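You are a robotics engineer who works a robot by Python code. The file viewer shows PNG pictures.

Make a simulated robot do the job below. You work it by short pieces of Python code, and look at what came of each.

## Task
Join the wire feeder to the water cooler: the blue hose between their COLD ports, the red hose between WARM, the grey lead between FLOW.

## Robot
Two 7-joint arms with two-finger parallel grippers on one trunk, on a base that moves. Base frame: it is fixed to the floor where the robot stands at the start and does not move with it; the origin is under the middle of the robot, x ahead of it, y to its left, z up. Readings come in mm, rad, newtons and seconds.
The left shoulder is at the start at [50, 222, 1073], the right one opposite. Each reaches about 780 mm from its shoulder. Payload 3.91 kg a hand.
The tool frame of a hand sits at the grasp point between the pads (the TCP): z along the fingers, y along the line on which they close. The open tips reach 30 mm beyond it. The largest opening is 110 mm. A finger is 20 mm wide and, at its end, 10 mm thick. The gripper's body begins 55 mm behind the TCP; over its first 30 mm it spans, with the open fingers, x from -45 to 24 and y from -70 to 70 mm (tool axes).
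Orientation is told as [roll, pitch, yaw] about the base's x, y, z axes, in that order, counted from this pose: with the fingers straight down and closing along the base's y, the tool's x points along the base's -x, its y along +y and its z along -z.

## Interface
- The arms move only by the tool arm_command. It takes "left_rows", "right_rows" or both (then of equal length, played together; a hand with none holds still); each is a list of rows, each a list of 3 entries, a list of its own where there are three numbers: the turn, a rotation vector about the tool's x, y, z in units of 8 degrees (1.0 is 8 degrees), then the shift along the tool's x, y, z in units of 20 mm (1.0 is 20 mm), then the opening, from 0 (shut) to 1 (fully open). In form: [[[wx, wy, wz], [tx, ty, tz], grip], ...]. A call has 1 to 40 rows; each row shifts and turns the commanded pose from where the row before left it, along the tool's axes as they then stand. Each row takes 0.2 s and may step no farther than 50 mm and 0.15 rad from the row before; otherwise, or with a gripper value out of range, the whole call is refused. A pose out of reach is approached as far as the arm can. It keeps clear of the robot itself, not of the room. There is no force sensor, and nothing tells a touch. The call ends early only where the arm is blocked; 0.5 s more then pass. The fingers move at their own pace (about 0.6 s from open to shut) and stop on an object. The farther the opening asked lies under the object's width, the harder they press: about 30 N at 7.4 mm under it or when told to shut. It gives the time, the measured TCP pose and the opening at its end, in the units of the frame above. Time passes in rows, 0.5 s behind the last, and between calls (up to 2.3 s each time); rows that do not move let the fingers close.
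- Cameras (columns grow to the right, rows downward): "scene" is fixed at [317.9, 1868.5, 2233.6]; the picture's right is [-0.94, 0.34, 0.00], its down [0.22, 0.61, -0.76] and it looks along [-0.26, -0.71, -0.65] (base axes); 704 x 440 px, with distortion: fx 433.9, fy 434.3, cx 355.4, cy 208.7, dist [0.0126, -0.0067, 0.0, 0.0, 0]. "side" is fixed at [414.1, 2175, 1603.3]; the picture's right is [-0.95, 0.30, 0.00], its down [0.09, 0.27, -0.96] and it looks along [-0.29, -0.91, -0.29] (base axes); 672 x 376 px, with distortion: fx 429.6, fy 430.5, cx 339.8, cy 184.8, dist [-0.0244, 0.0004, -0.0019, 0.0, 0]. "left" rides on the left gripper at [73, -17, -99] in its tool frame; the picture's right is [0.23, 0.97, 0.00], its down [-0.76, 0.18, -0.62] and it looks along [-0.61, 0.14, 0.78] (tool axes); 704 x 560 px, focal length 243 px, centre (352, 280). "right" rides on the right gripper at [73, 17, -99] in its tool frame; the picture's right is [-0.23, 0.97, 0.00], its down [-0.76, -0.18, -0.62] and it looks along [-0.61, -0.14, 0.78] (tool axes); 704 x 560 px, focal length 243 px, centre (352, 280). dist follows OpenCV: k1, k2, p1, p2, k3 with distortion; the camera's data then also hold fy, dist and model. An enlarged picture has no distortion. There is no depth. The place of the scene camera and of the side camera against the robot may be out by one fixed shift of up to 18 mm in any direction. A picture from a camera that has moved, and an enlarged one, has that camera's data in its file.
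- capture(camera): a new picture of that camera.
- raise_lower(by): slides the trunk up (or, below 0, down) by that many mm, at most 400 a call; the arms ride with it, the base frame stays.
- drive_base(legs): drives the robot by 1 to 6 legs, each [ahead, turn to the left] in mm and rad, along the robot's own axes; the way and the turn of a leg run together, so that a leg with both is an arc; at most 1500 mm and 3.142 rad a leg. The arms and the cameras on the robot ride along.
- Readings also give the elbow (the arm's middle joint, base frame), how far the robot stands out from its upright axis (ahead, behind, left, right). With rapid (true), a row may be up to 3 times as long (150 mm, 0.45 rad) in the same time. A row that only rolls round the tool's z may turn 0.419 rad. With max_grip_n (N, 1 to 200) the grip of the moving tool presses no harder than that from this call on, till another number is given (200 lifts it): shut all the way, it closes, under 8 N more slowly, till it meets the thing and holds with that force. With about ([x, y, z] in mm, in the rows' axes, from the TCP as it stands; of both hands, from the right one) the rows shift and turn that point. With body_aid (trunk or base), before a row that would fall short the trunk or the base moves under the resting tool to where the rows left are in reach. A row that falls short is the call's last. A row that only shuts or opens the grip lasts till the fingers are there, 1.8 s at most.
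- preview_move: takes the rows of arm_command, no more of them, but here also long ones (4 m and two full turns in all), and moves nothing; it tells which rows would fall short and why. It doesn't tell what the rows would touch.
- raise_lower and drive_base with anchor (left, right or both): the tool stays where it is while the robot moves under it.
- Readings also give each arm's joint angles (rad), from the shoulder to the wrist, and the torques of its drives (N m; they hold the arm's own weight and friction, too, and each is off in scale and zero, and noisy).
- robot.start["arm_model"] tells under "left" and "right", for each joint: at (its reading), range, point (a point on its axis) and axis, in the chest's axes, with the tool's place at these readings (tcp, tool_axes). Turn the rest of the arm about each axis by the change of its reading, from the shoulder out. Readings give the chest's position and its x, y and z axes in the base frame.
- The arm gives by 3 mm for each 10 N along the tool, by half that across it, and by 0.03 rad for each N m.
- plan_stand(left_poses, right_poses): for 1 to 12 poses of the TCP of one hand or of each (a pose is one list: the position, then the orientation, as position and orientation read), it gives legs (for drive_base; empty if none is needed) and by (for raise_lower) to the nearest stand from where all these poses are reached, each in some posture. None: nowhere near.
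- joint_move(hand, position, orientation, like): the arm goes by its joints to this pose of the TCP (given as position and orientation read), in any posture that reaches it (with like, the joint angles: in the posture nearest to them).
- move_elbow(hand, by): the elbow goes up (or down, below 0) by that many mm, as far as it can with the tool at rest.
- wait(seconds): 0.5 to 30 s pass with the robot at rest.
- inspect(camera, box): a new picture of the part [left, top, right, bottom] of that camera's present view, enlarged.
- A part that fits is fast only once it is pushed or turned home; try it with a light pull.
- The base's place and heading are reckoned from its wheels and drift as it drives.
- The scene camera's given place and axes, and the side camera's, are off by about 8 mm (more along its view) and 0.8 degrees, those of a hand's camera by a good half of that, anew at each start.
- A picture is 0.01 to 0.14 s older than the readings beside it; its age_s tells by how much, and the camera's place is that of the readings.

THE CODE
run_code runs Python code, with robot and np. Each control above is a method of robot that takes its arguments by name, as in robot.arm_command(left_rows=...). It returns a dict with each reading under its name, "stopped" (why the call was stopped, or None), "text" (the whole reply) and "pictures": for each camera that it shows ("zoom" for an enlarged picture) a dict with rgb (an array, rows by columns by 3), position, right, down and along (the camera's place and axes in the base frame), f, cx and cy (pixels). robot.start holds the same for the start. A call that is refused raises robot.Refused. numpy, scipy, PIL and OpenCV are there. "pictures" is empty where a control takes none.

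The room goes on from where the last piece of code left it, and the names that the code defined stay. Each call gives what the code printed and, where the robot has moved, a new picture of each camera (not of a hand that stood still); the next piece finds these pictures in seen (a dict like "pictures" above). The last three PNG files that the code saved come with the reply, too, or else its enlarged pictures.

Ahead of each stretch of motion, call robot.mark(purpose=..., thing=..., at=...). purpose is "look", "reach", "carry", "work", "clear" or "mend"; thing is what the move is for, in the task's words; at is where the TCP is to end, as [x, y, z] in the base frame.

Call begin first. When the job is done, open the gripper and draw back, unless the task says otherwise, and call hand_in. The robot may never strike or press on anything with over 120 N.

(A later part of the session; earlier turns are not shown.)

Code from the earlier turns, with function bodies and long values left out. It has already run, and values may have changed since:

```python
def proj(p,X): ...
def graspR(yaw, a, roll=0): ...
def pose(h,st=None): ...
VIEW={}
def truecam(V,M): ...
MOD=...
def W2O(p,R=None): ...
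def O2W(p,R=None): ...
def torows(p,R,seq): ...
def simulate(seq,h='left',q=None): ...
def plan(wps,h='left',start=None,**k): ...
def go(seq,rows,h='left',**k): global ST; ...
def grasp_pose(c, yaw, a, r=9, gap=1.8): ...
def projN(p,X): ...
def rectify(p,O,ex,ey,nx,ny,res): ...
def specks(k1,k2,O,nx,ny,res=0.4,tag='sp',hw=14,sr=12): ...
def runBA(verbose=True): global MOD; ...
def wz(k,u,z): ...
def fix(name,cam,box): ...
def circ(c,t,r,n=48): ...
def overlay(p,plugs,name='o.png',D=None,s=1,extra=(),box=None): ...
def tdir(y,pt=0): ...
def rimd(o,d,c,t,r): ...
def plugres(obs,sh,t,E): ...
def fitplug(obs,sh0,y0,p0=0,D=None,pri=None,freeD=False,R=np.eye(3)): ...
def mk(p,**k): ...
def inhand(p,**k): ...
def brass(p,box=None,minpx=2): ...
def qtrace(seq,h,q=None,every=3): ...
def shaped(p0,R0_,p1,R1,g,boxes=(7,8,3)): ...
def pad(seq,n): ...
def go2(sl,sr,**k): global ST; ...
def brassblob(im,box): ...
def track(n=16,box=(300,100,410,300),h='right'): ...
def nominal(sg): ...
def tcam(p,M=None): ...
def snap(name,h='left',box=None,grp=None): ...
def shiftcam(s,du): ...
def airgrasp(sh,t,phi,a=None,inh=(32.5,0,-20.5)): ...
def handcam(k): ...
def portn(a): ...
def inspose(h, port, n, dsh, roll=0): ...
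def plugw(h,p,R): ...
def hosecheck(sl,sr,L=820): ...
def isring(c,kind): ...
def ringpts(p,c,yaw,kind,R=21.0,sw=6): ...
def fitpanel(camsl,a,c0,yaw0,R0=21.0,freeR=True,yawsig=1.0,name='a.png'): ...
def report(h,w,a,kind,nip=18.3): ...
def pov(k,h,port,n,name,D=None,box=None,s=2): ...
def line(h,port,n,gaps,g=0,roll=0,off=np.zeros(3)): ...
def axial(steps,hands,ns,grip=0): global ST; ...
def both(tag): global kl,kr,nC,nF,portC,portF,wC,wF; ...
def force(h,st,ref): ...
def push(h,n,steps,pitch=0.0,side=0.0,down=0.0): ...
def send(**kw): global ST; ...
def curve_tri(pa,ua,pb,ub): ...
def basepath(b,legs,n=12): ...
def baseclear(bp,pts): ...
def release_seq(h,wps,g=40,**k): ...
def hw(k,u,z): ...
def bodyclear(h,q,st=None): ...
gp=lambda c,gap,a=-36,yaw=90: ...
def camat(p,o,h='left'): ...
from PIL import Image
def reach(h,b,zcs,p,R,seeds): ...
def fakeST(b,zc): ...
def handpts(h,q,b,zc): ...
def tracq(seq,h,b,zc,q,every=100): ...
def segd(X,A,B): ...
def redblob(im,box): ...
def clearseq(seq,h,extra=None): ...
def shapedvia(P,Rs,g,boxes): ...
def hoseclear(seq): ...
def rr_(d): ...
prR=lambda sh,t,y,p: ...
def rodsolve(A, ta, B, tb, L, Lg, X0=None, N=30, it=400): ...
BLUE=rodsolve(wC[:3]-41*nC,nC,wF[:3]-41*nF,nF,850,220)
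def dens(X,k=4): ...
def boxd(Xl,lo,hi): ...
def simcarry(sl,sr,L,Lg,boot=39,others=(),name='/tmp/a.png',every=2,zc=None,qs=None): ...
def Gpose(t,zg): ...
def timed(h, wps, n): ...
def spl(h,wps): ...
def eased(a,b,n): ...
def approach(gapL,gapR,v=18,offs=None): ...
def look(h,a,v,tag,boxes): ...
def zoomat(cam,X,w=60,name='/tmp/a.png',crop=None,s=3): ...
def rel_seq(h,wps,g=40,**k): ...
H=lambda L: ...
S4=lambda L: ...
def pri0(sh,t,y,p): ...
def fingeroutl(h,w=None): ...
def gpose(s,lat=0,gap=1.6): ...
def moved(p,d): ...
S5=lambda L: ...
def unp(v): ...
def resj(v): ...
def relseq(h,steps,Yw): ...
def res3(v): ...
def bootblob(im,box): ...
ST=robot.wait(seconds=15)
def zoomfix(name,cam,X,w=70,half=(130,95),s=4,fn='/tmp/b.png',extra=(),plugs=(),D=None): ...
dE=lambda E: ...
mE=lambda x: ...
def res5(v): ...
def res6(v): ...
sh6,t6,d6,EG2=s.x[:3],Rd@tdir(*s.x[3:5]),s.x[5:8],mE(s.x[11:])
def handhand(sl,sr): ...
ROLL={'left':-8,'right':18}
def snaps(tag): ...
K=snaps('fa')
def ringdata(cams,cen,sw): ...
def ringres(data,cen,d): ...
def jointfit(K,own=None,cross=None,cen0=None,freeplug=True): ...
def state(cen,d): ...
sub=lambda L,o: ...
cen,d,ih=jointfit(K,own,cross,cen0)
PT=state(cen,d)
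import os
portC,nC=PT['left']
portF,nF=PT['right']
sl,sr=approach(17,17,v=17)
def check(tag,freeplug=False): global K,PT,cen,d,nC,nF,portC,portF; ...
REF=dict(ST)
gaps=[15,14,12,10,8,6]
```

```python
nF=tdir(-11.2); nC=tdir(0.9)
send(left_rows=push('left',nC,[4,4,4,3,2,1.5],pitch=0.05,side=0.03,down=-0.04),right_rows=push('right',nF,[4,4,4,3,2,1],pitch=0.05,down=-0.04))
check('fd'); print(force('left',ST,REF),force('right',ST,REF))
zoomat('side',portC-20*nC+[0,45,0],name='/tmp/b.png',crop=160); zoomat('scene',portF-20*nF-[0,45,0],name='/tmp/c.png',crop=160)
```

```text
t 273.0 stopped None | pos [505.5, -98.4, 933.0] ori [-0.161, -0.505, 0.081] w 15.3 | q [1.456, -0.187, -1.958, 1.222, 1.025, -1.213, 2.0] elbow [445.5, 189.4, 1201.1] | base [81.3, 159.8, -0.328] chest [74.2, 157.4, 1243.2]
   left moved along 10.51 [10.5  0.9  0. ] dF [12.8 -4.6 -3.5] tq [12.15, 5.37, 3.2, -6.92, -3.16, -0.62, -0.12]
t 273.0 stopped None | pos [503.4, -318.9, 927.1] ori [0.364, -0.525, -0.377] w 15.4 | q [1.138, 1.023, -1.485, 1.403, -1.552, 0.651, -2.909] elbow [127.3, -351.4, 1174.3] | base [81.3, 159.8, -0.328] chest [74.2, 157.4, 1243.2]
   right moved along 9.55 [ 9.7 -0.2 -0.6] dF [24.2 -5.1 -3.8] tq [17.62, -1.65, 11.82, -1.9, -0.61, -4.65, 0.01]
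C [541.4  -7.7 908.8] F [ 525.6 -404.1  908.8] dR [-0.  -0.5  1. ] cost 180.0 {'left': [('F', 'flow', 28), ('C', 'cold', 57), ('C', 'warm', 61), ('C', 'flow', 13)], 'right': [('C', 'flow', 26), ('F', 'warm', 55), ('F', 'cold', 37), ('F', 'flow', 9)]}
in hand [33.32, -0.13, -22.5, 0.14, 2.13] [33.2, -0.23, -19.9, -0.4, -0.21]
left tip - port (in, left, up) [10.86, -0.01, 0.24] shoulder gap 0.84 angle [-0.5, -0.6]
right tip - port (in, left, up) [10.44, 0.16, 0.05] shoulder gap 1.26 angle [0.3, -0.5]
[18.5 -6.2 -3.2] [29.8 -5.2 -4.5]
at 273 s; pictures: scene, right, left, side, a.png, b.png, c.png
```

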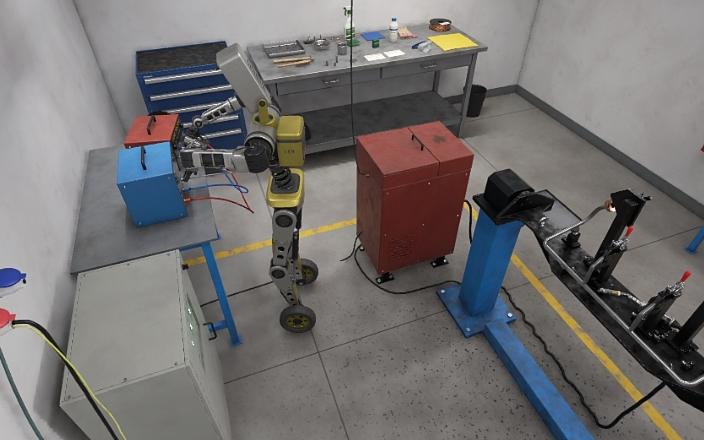

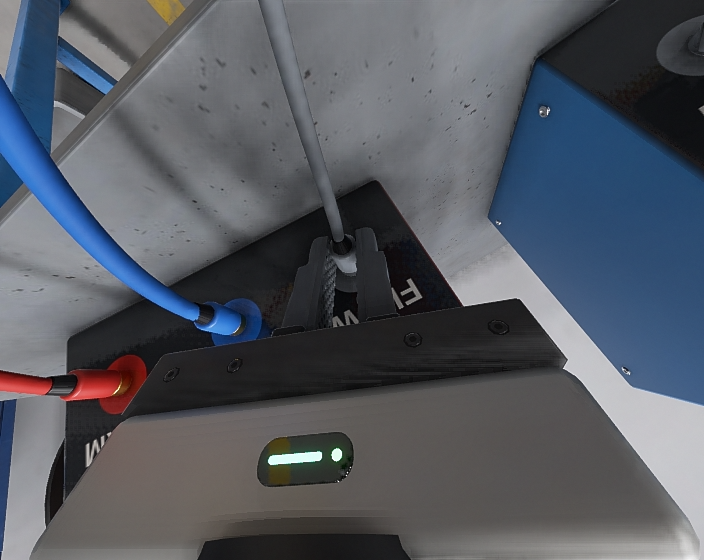

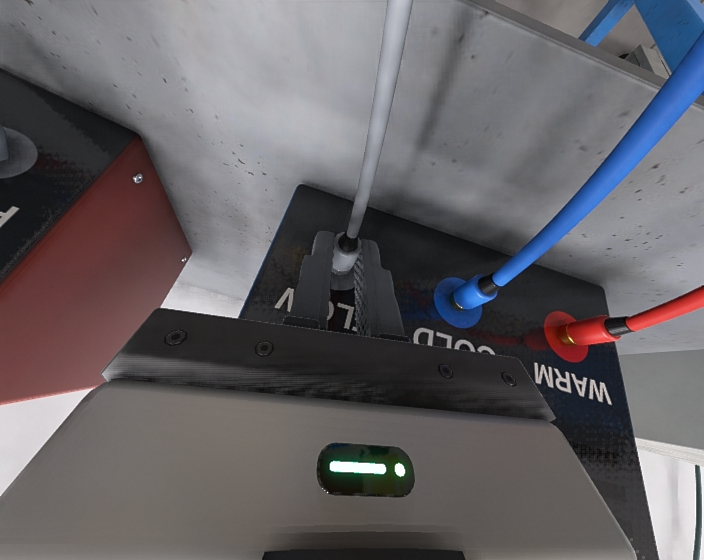

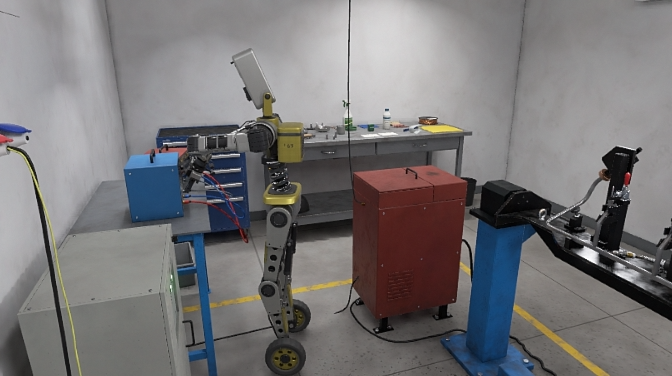

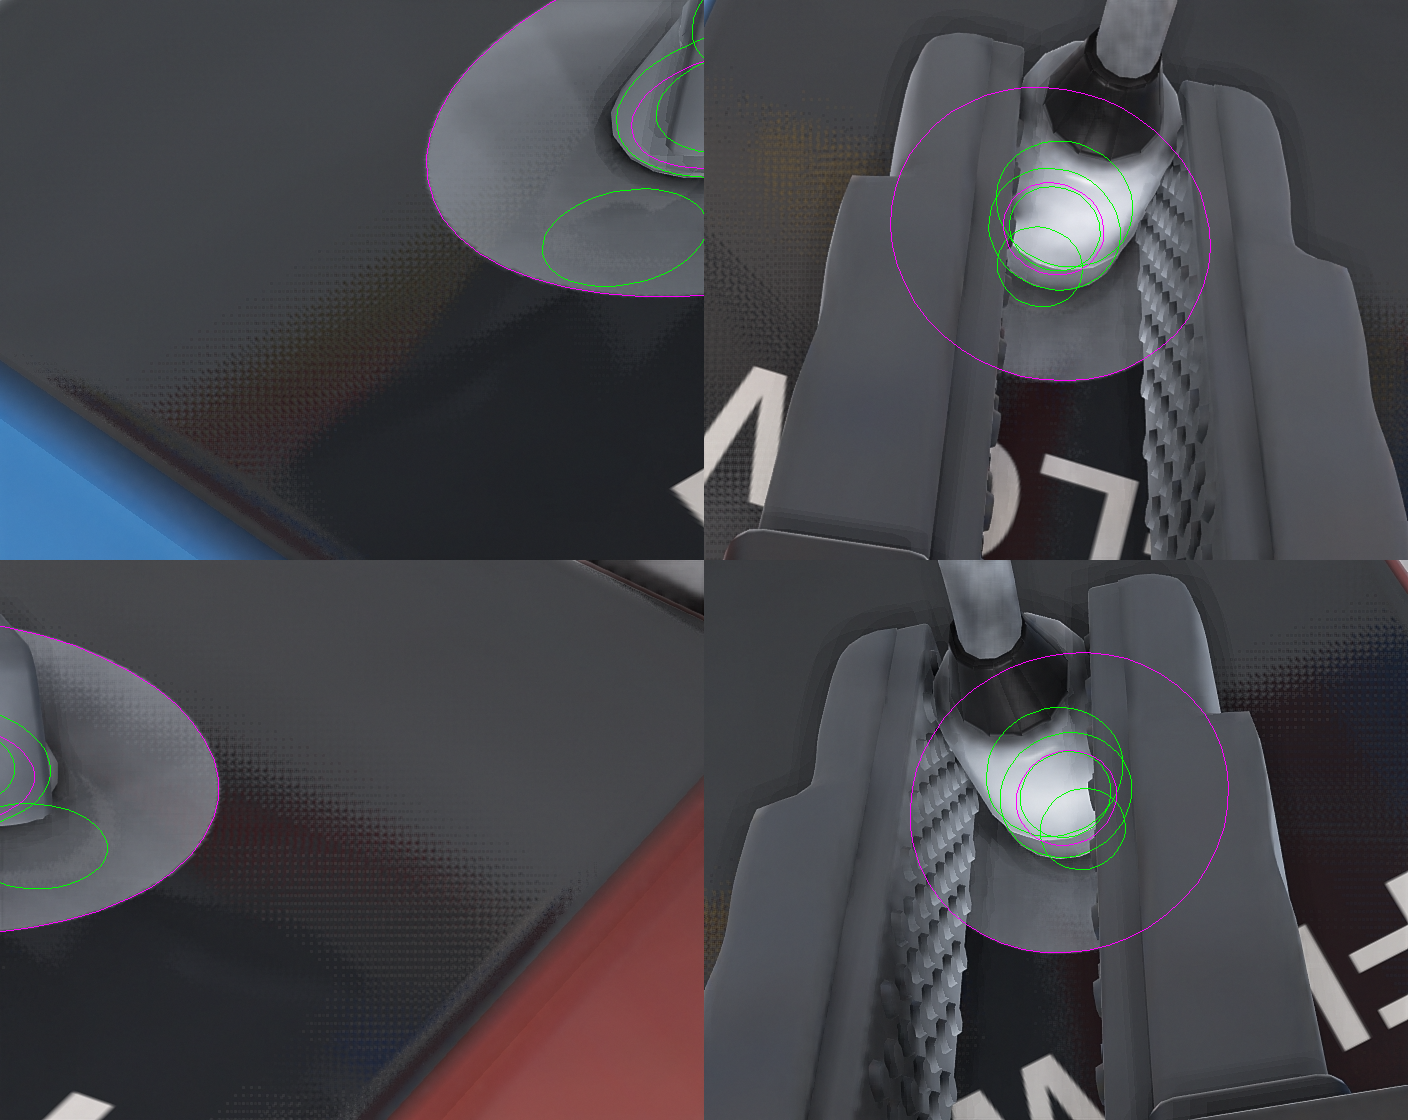

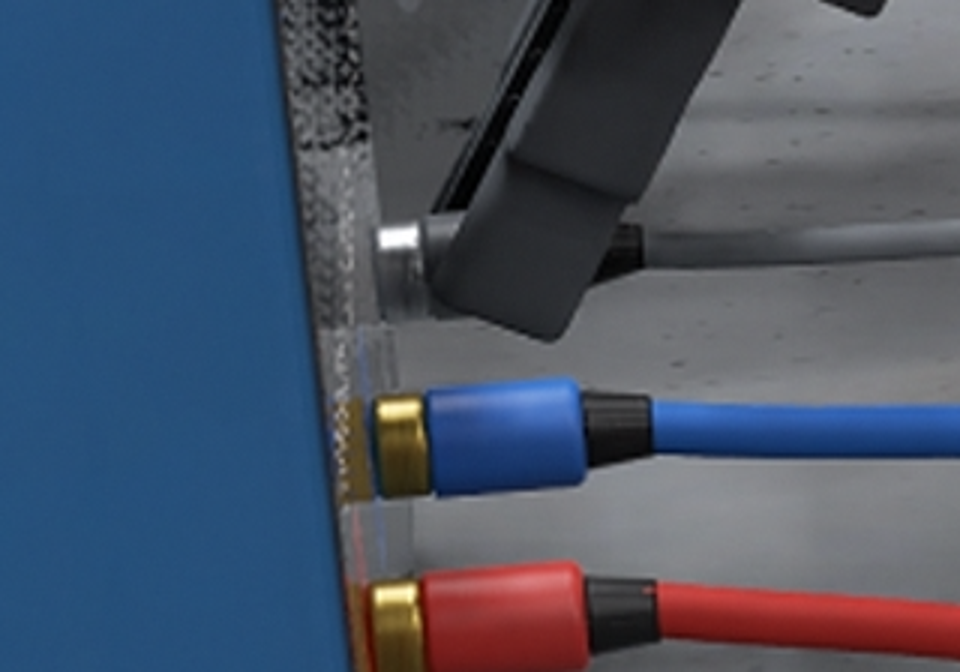

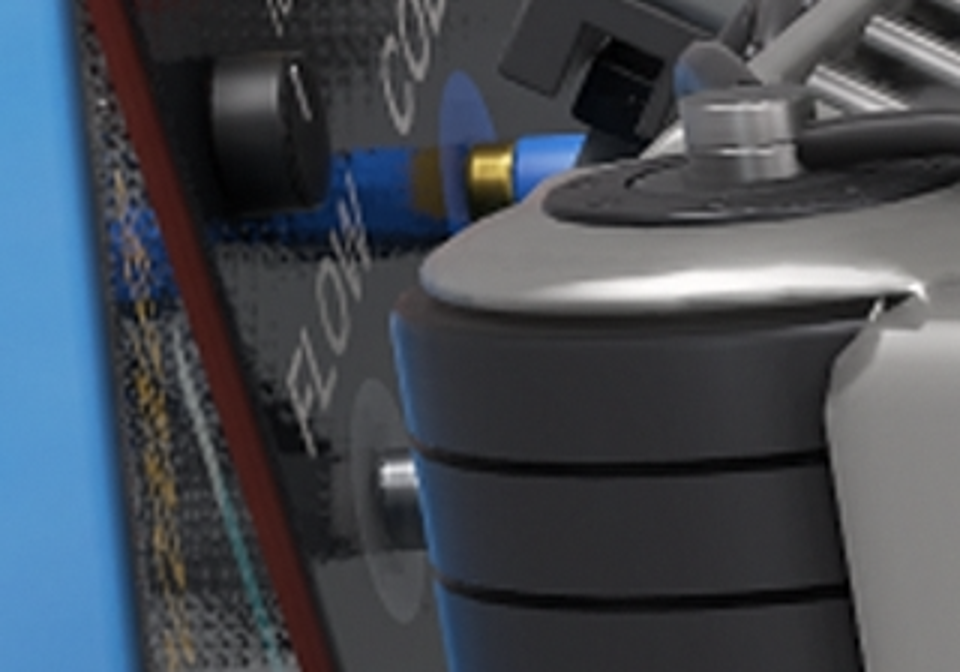

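```python
nF=tdir(-11.2); nC=tdir(0.9)
send(left_rows=push('left',nC,[-4,-5,-4,-2,-1.3],pitch=0.05,side=0.03,down=-0.04),right_rows=push('right',nF,[-5,-5,-4,-2,-1.3],pitch=0.05,down=-0.04))
check('fe'); print(force('left',ST,REF),force('right',ST,REF))
```

```text
t 274.2 stopped None | pos [505.2, -98.6, 932.6] ori [-0.165, -0.517, 0.089] w 15.3 | q [1.456, -0.188, -1.957, 1.244, 1.002, -1.234, 2.033] elbow [446.0, 188.3, 1202.8] | base [81.8, 159.7, -0.326] chest [78.4, 155.5, 1242.6]
   left moved along -0.3 [-0.3 -0.2 -0.4] dF [-21.4   7.5   5.2] tq [8.24, -2.49, 4.08, 0.56, -0.11, 0.05, 0.07]
t 274.2 stopped None | pos [503.0, -318.4, 926.6] ori [0.361, -0.539, -0.382] w 15.4 | q [1.133, 1.051, -1.489, 1.449, -1.595, 0.621, -2.864] elbow [118.1, -352.0, 1173.1] | base [81.8, 159.7, -0.326] chest [78.4, 155.5, 1242.6]
   right moved along -0.49 [-0.4  0.5 -0.5] dF [-36.5   8.    7.8] tq [9.82, 4.17, 6.17, 2.03, 0.41, -0.1, -0.09]
C [541.7  -7.6 908.7] F [ 525.8 -404.7  908.9] dR [ 0.  -1.   1.1] cost 147.8 {'left': [('F', 'flow', 22), ('C', 'cold', 57), ('C', 'warm', 60), ('C', 'flow', 13)], 'right': [('C', 'flow', 24), ('F', 'warm', 53), ('F', 'cold', 39), ('F', 'flow', 8)]}
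in hand [33.32, -0.13, -22.5, 0.14, 2.13] [33.2, -0.23, -19.9, -0.4, -0.21]
left tip - port (in, left, up) [10.55, -0.09, 0.49] shoulder gap 1.15 angle [-0.2, 0.1]
right tip - port (in, left, up) [10.07, 0.24, 0.23] shoulder gap 1.63 angle [-0.1, 0.2]
[-2.8  1.2  1.9] [-7.1  3.1  3.3]
at 274 s; pictures: scene, side, a.png
```

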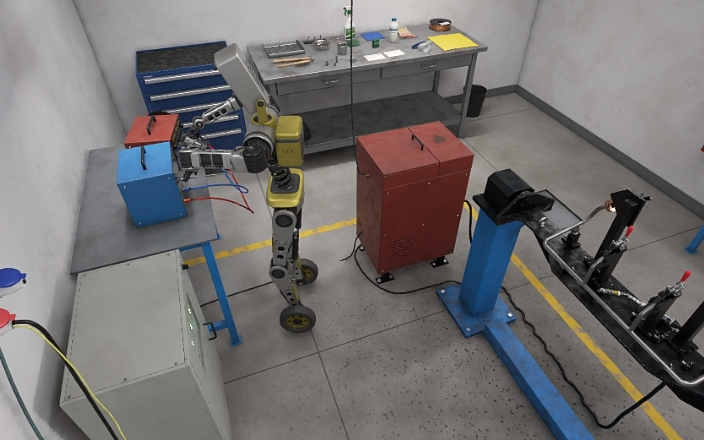

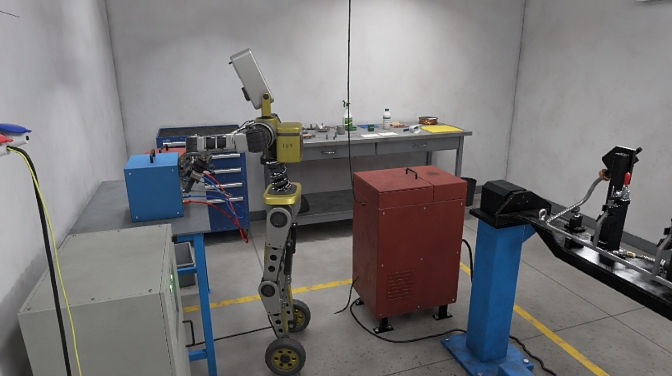

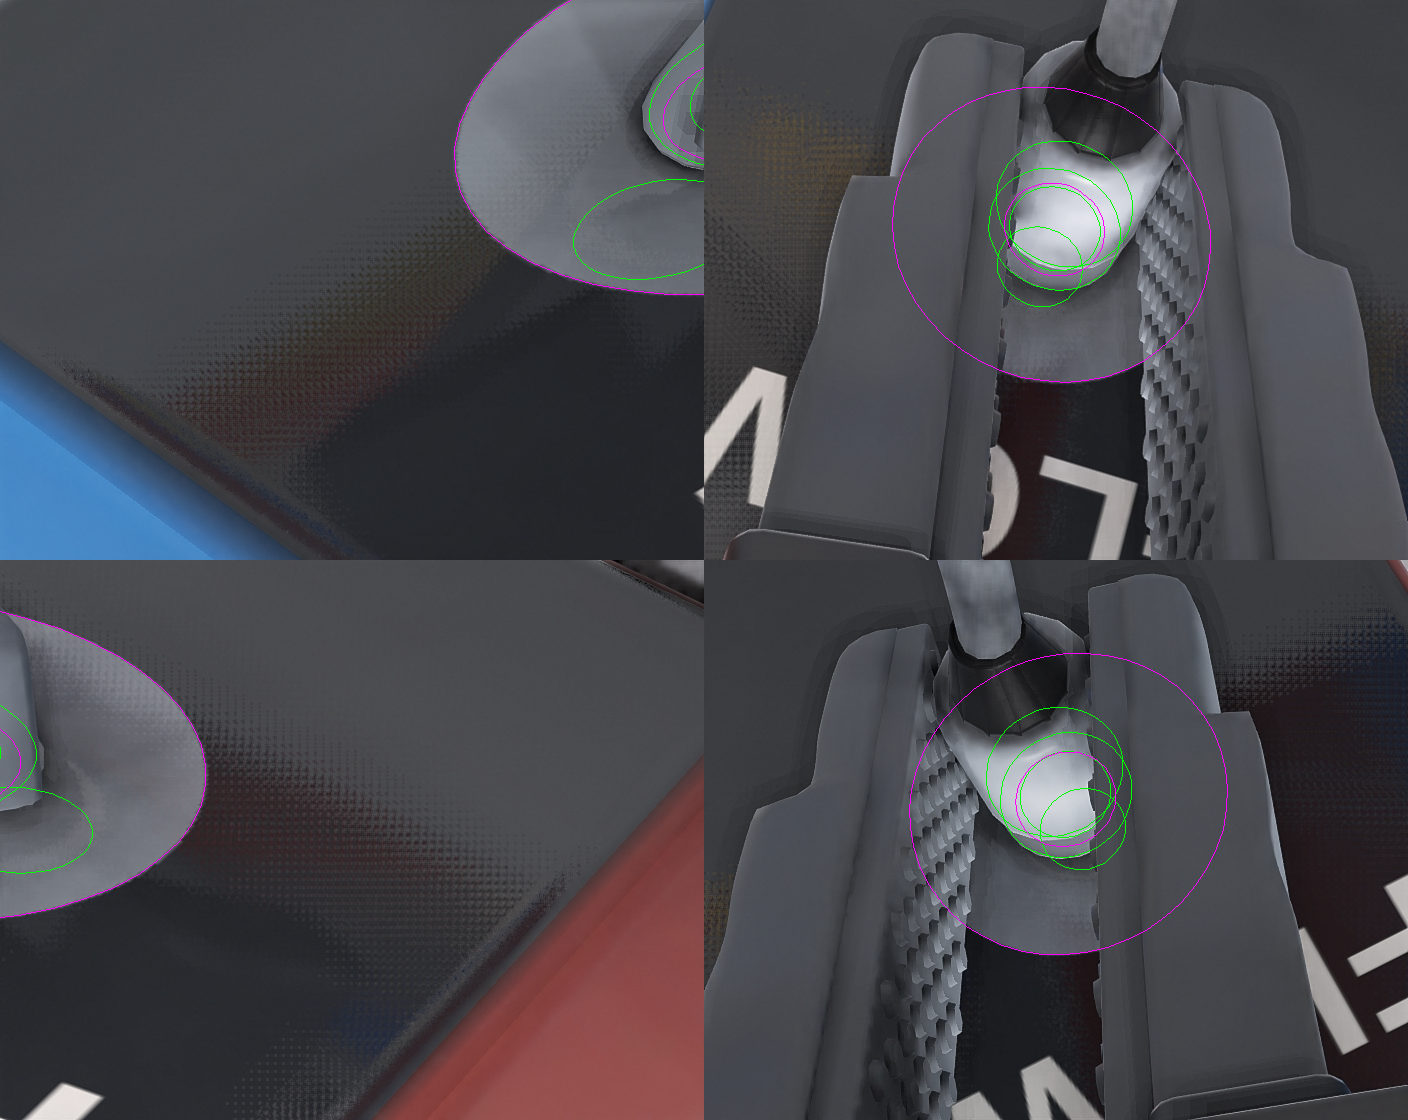

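```python
nF=tdir(-11.2); nC=tdir(0.9)
send(left_rows=push('left',nC,[-1.8,0,0,2.2,1.6]),right_rows=push('right',nF,[0,0,0,2.2,1.8]))
check('ff'); print(force('left',ST,REF),force('right',ST,REF))
sl=rel_seq('left',[((430,-55,1060),graspR(0,28,-6),50),((375,60,1130),graspR(-5,22,-4),60)],v=32)
sr=rel_seq('right',[((425,-325,1050),graspR(-14,27,12),50),((365,-300,1130),graspR(-18,20,5),60)],v=32)
n=max(len(sl),len(sr)); print(len(sl),len(sr)); sl=pad(sl,n); sr=pad(sr,n)
clearseq(sl,'left',dens(BLUE)); clearseq(sr,'right',dens(BLUE)); handhand(sl,sr)
r=robot.preview_move(left_rows=torows(*pose('left'),sl),right_rows=torows(*pose('right'),sr)); print(r['text'])
```

```text
t 275.6 stopped None | pos [503.8, -98.4, 932.8] ori [-0.163, -0.52, 0.089] w 15.3 | q [1.454, -0.188, -1.957, 1.243, 0.998, -1.234, 2.032] elbow [444.6, 190.8, 1201.8] | base [81.4, 159.7, -0.326] chest [76.8, 156.0, 1243.8]
   left moved along -1.4 [-1.4  0.2  0.2] dF [0.1 2.4 0.7] tq [8.11, -1.85, 4.19, 0.8, 0.01, 0.14, -0.03]
t 275.6 stopped None | pos [503.0, -318.4, 926.6] ori [0.364, -0.538, -0.381] w 15.4 | q [1.133, 1.045, -1.487, 1.442, -1.59, 0.625, -2.869] elbow [118.2, -355.7, 1171.5] | base [81.4, 159.7, -0.326] chest [76.8, 156.0, 1243.8]
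   right moved along 0.0 [0. 0. 0.] dF [ 6.7 -0.1 -1. ] tq [11.64, 2.62, 6.31, 1.74, 0.16, -0.77, 0.04]
C [540.   -7.5 909.4] F [ 525.1 -404.8  908.6] dR [-1.2 -0.9  1.3] cost 148.0 {'left': [('F', 'flow', 26), ('C', 'cold', 56), ('C', 'warm', 49), ('C', 'flow', 9)], 'right': [('C', 'flow', 24), ('F', 'warm', 52), ('F', 'cold', 44), ('F', 'flow', 8)]}
in hand [33.32, -0.13, -22.5, 0.14, 2.13] [33.2, -0.23, -19.9, -0.4, -0.21]
left tip - port (in, left, up) [10.89, 0.09, 0.17] shoulder gap 0.81 angle [-0.1, 0.2]
right tip - port (in, left, up) [9.5, 0.47, 0.63] shoulder gap 2.2 angle [0.1, 0.2]
[-2.7  3.6  2.7] [-0.4  3.   2.4]
13 11
left clear (boxes, hose) [(19, 60), (23, 69), (33, 89), (47, 116), (62, 145), (78, 173), (97, 198), (114, 221), (130, 242), (146, 263), (159, 282), (168, 295), (172, 300)]
right clear (boxes, hose) [(27, 46), (32, 53), (42, 71), (59, 102), (83, 133), (110, 165), (138, 197), (167, 230), (196, 263), (205, 287), (209, 299), (209, 299), (209, 299)]
hand to hand [118, 121, 128, 134, 141, 149, 159, 168, 178, 193, 216, 238, 248]
every row is in reach
at 276 s; pictures: scene, side, a.png
```

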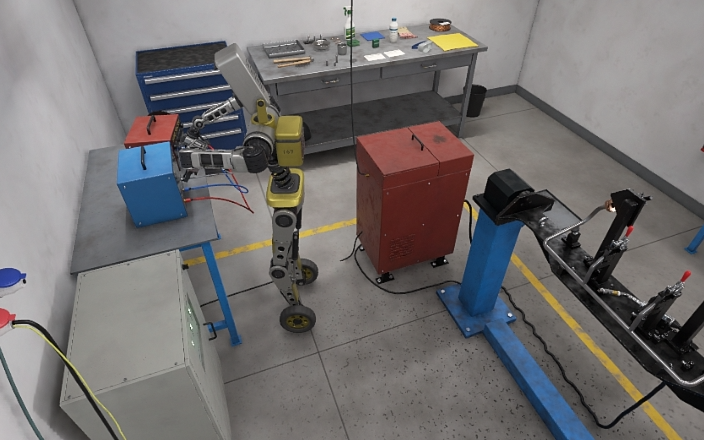

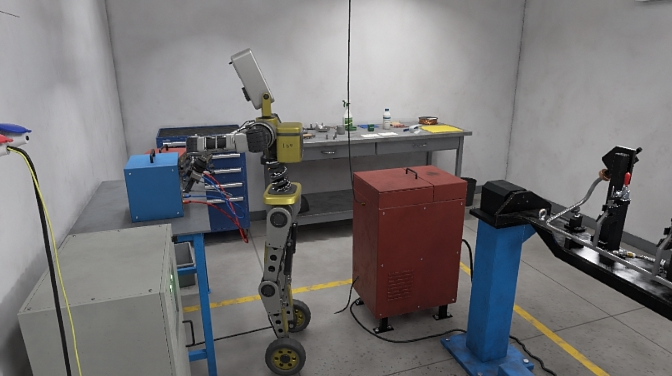

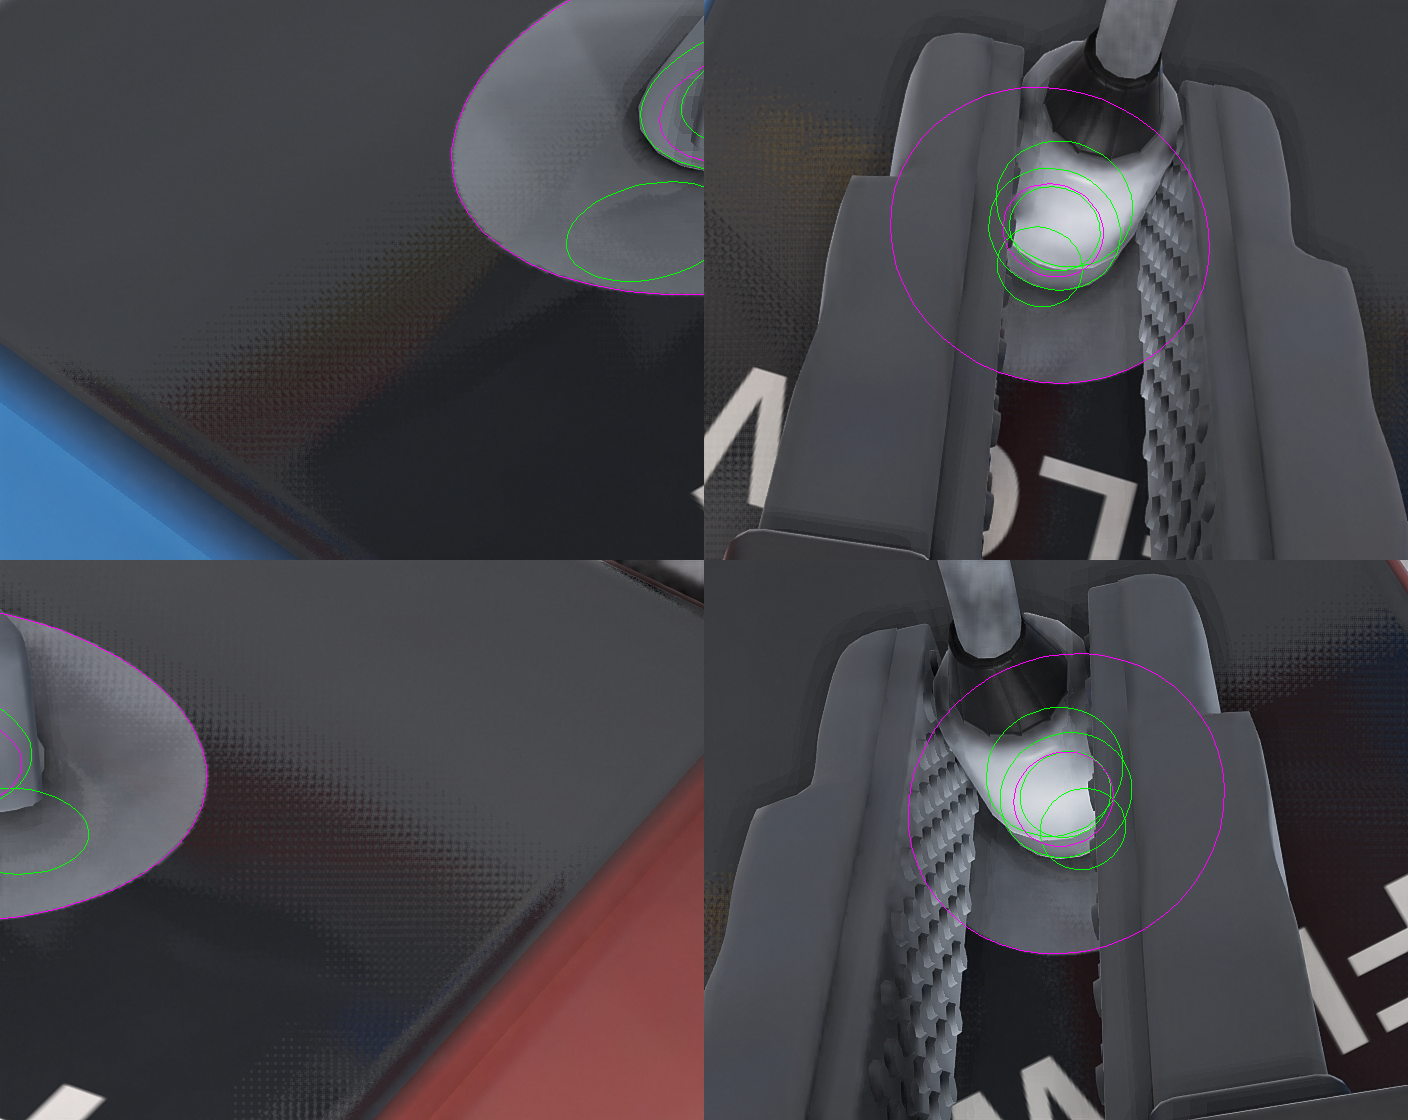

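```python
robot.mark(purpose='clear',thing='grey lead',at=[375,60,1130])
go2(sl,sr)
```

```text
t 278.9 stopped None | pos [372.3, 55.8, 1130.7] ori [-0.078, -0.374, -0.06] w 60.4 | q [1.854, 0.222, -1.531, 2.19, 1.511, -1.662, 2.21] elbow [481.5, 304.9, 1324.3] | base [81.5, 159.7, -0.326] chest [77.7, 156.7, 1241.8]
   err [ 1.1 -0.4  0.7] [-0.002, 0.009, 0.001] world [ 376.1   59.6 1130.7]
t 278.9 stopped None | pos [359.3, -307.0, 1130.9] ori [0.098, -0.345, -0.349] w 60.1 | q [1.51, 1.433, -1.265, 2.049, -1.592, 1.457, -2.517] elbow [17.3, -362.7, 1241.5] | base [81.5, 159.7, -0.326] chest [77.7, 156.7, 1241.8]
   err [-0.9 -3.2  0.9] [0.005, 0.001, 0.001] world [ 364.1 -303.2 1130.9]
at 279 s; pictures: scene, right, left, side
```

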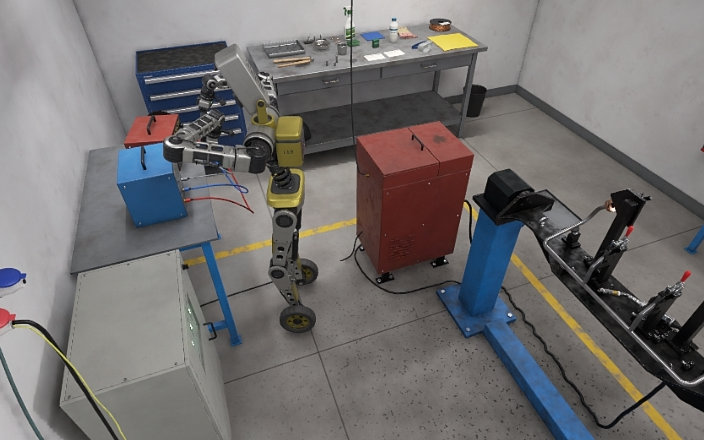

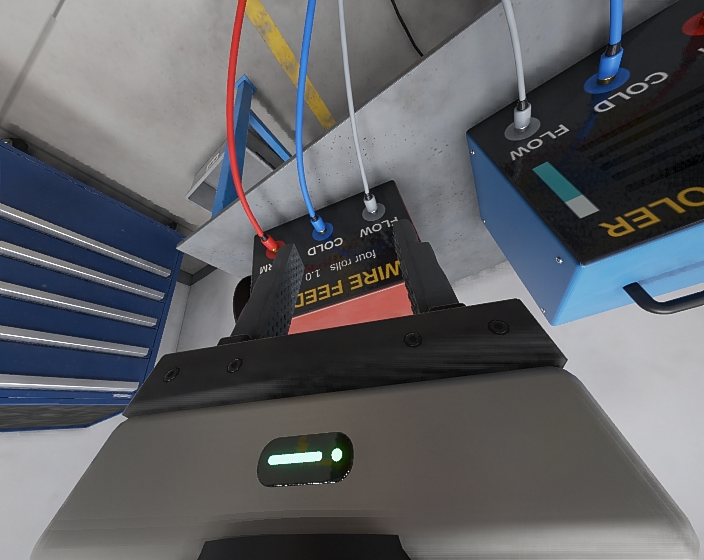

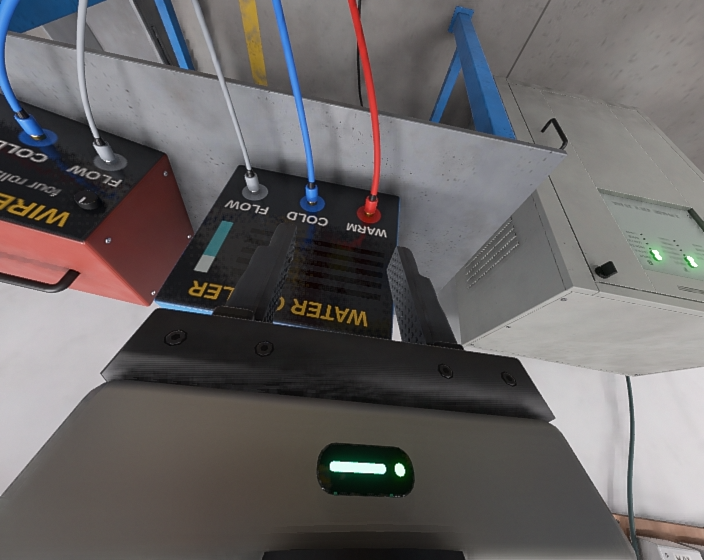

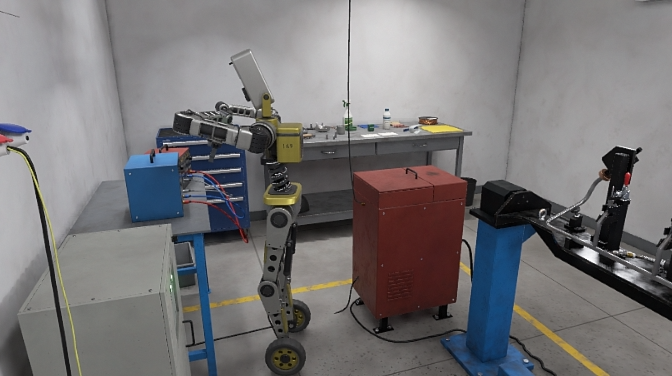

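```python
ST=robot.wait(seconds=3)
def crop(cam,X,w,cx,cy,s):
    p=truecam(VIEW['full_'+cam],MOD); u=proj(p,X); h=w*(0.625 if cam=='scene' else 0.56)
    z=fix('tmp',cam,[int(u[0]-w/2),int(u[1]-h/2),int(u[0]+w/2),int(u[1]+h/2)]); c=proj(z,X)
    im=Image.fromarray(z['rgb']).crop((int(c[0]-cx),int(c[1]-cy),int(c[0]+cx),int(c[1]+cy))); return np.array(im.resize((2*cx*s,2*cy*s),Image.BICUBIC))
cC=np.array([537.4,-9,908.])-15*nC; cF=np.array([521,-406,908.])-15*nF
Image.fromarray(np.hstack([crop('side',cC,70,80,110,4),crop('side',cF,70,80,110,4)])).save('/tmp/a.png')
Image.fromarray(np.hstack([crop('scene',cC,70,100,150,3),crop('scene',cF,70,100,150,3)])).save('/tmp/b.png')
a=snap('l_end','left',box=[215,130,415,290])['rgb']; b=snap('r_end','right',box=[230,150,430,310])['rgb']
Image.fromarray(np.hstack([a[::-1,::-1],b[::-1,::-1]])).save('/tmp/c.png')
```

```text
at 282 s; pictures: scene, side, a.png, b.png, c.png
```

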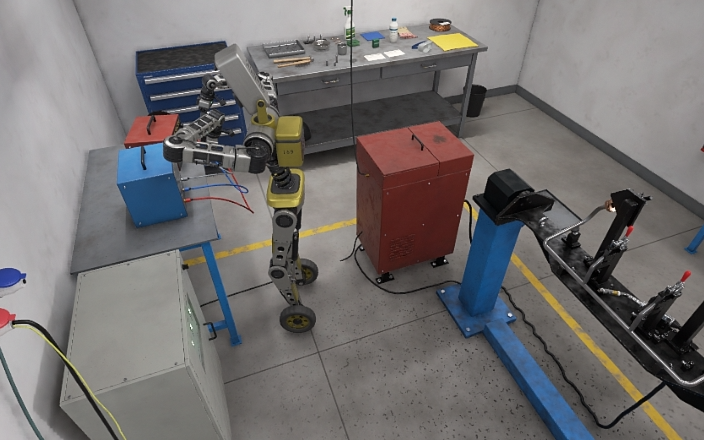

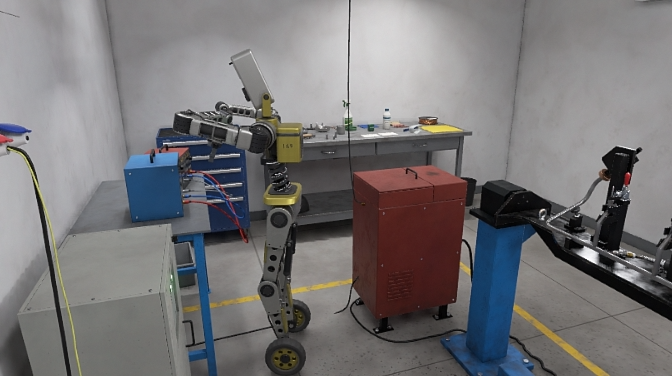

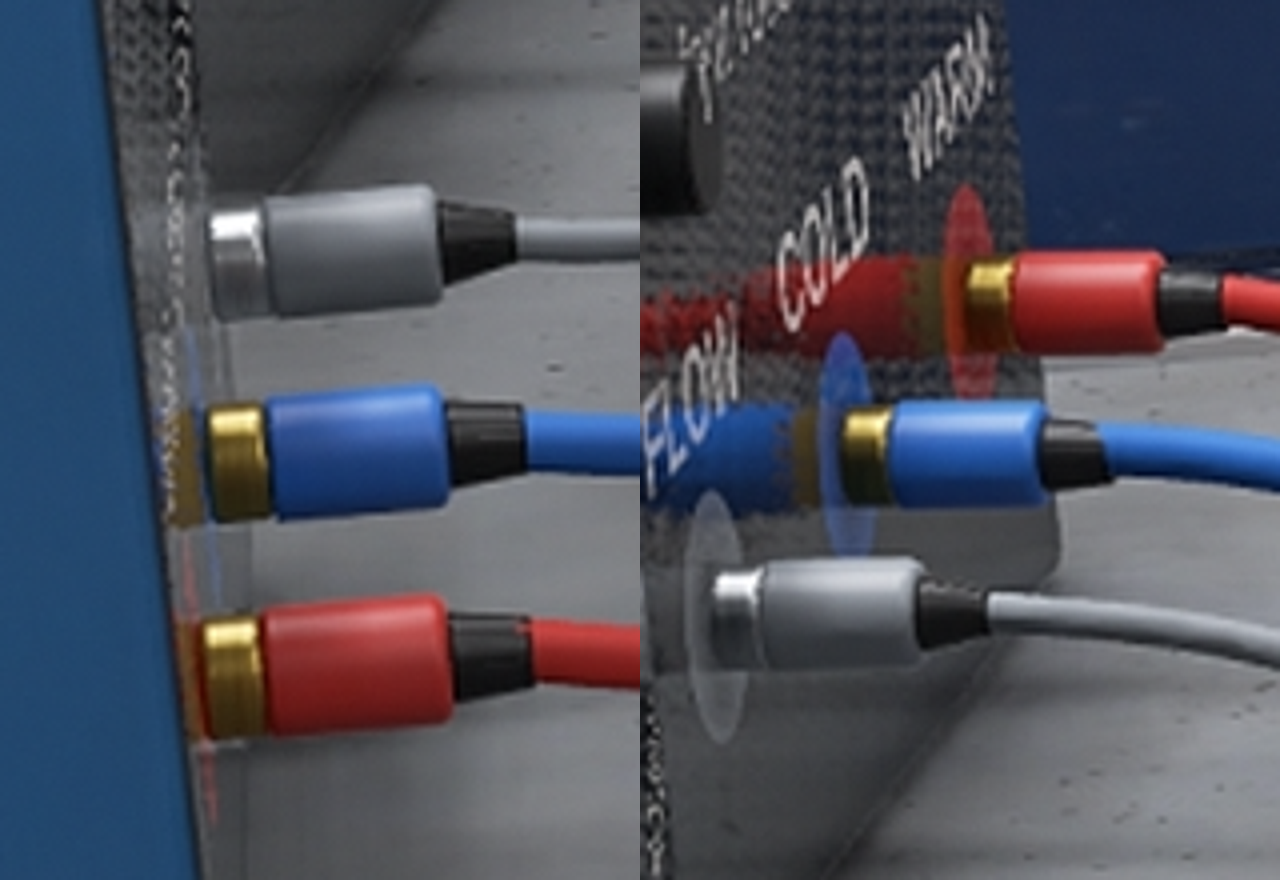

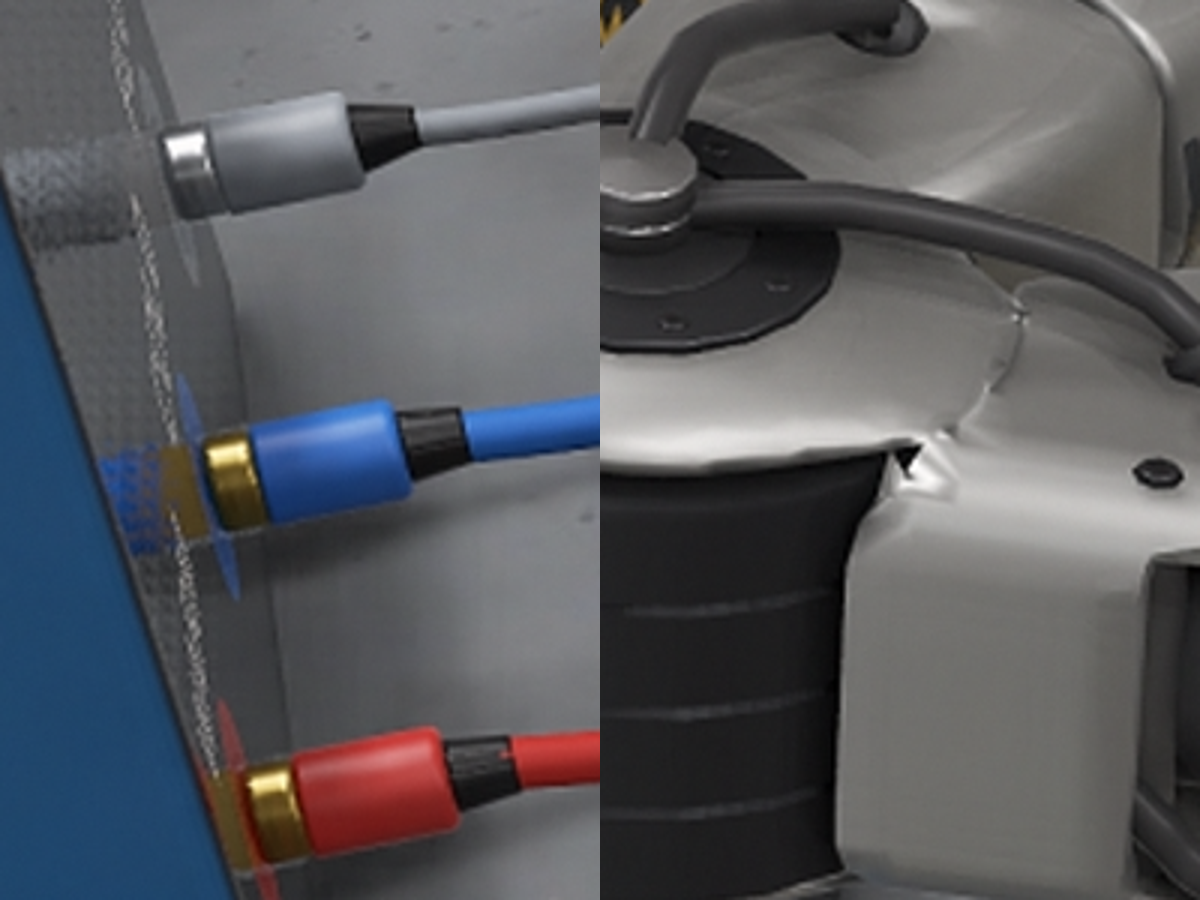

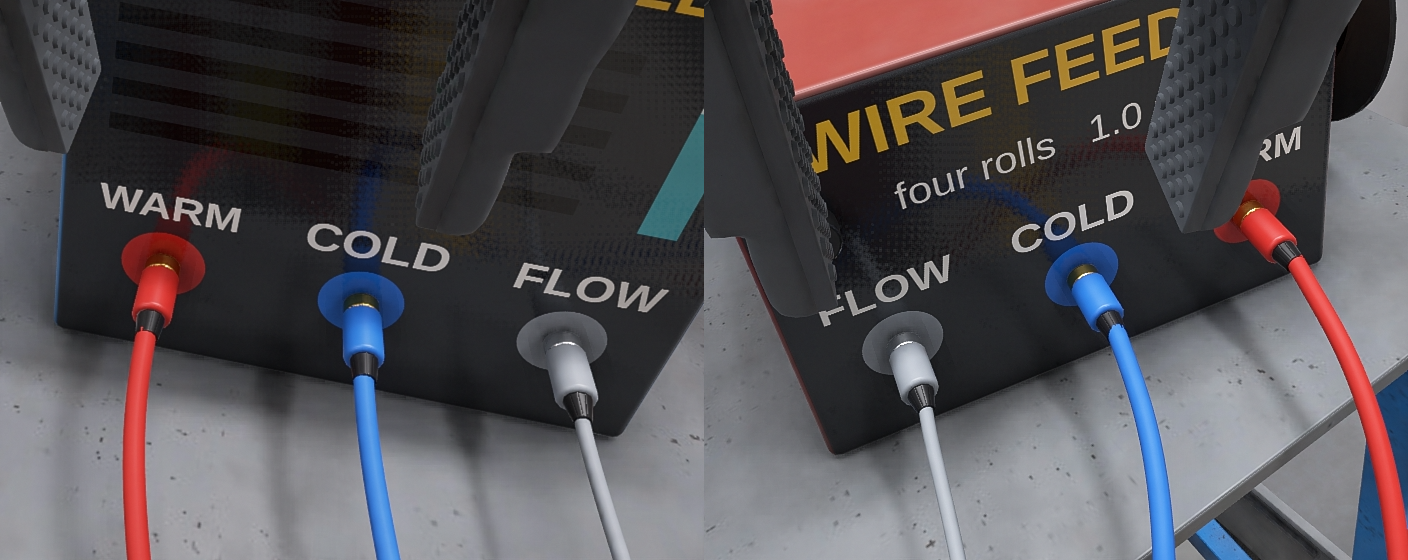

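Request:
hand_in()

```text
Handed in.
```

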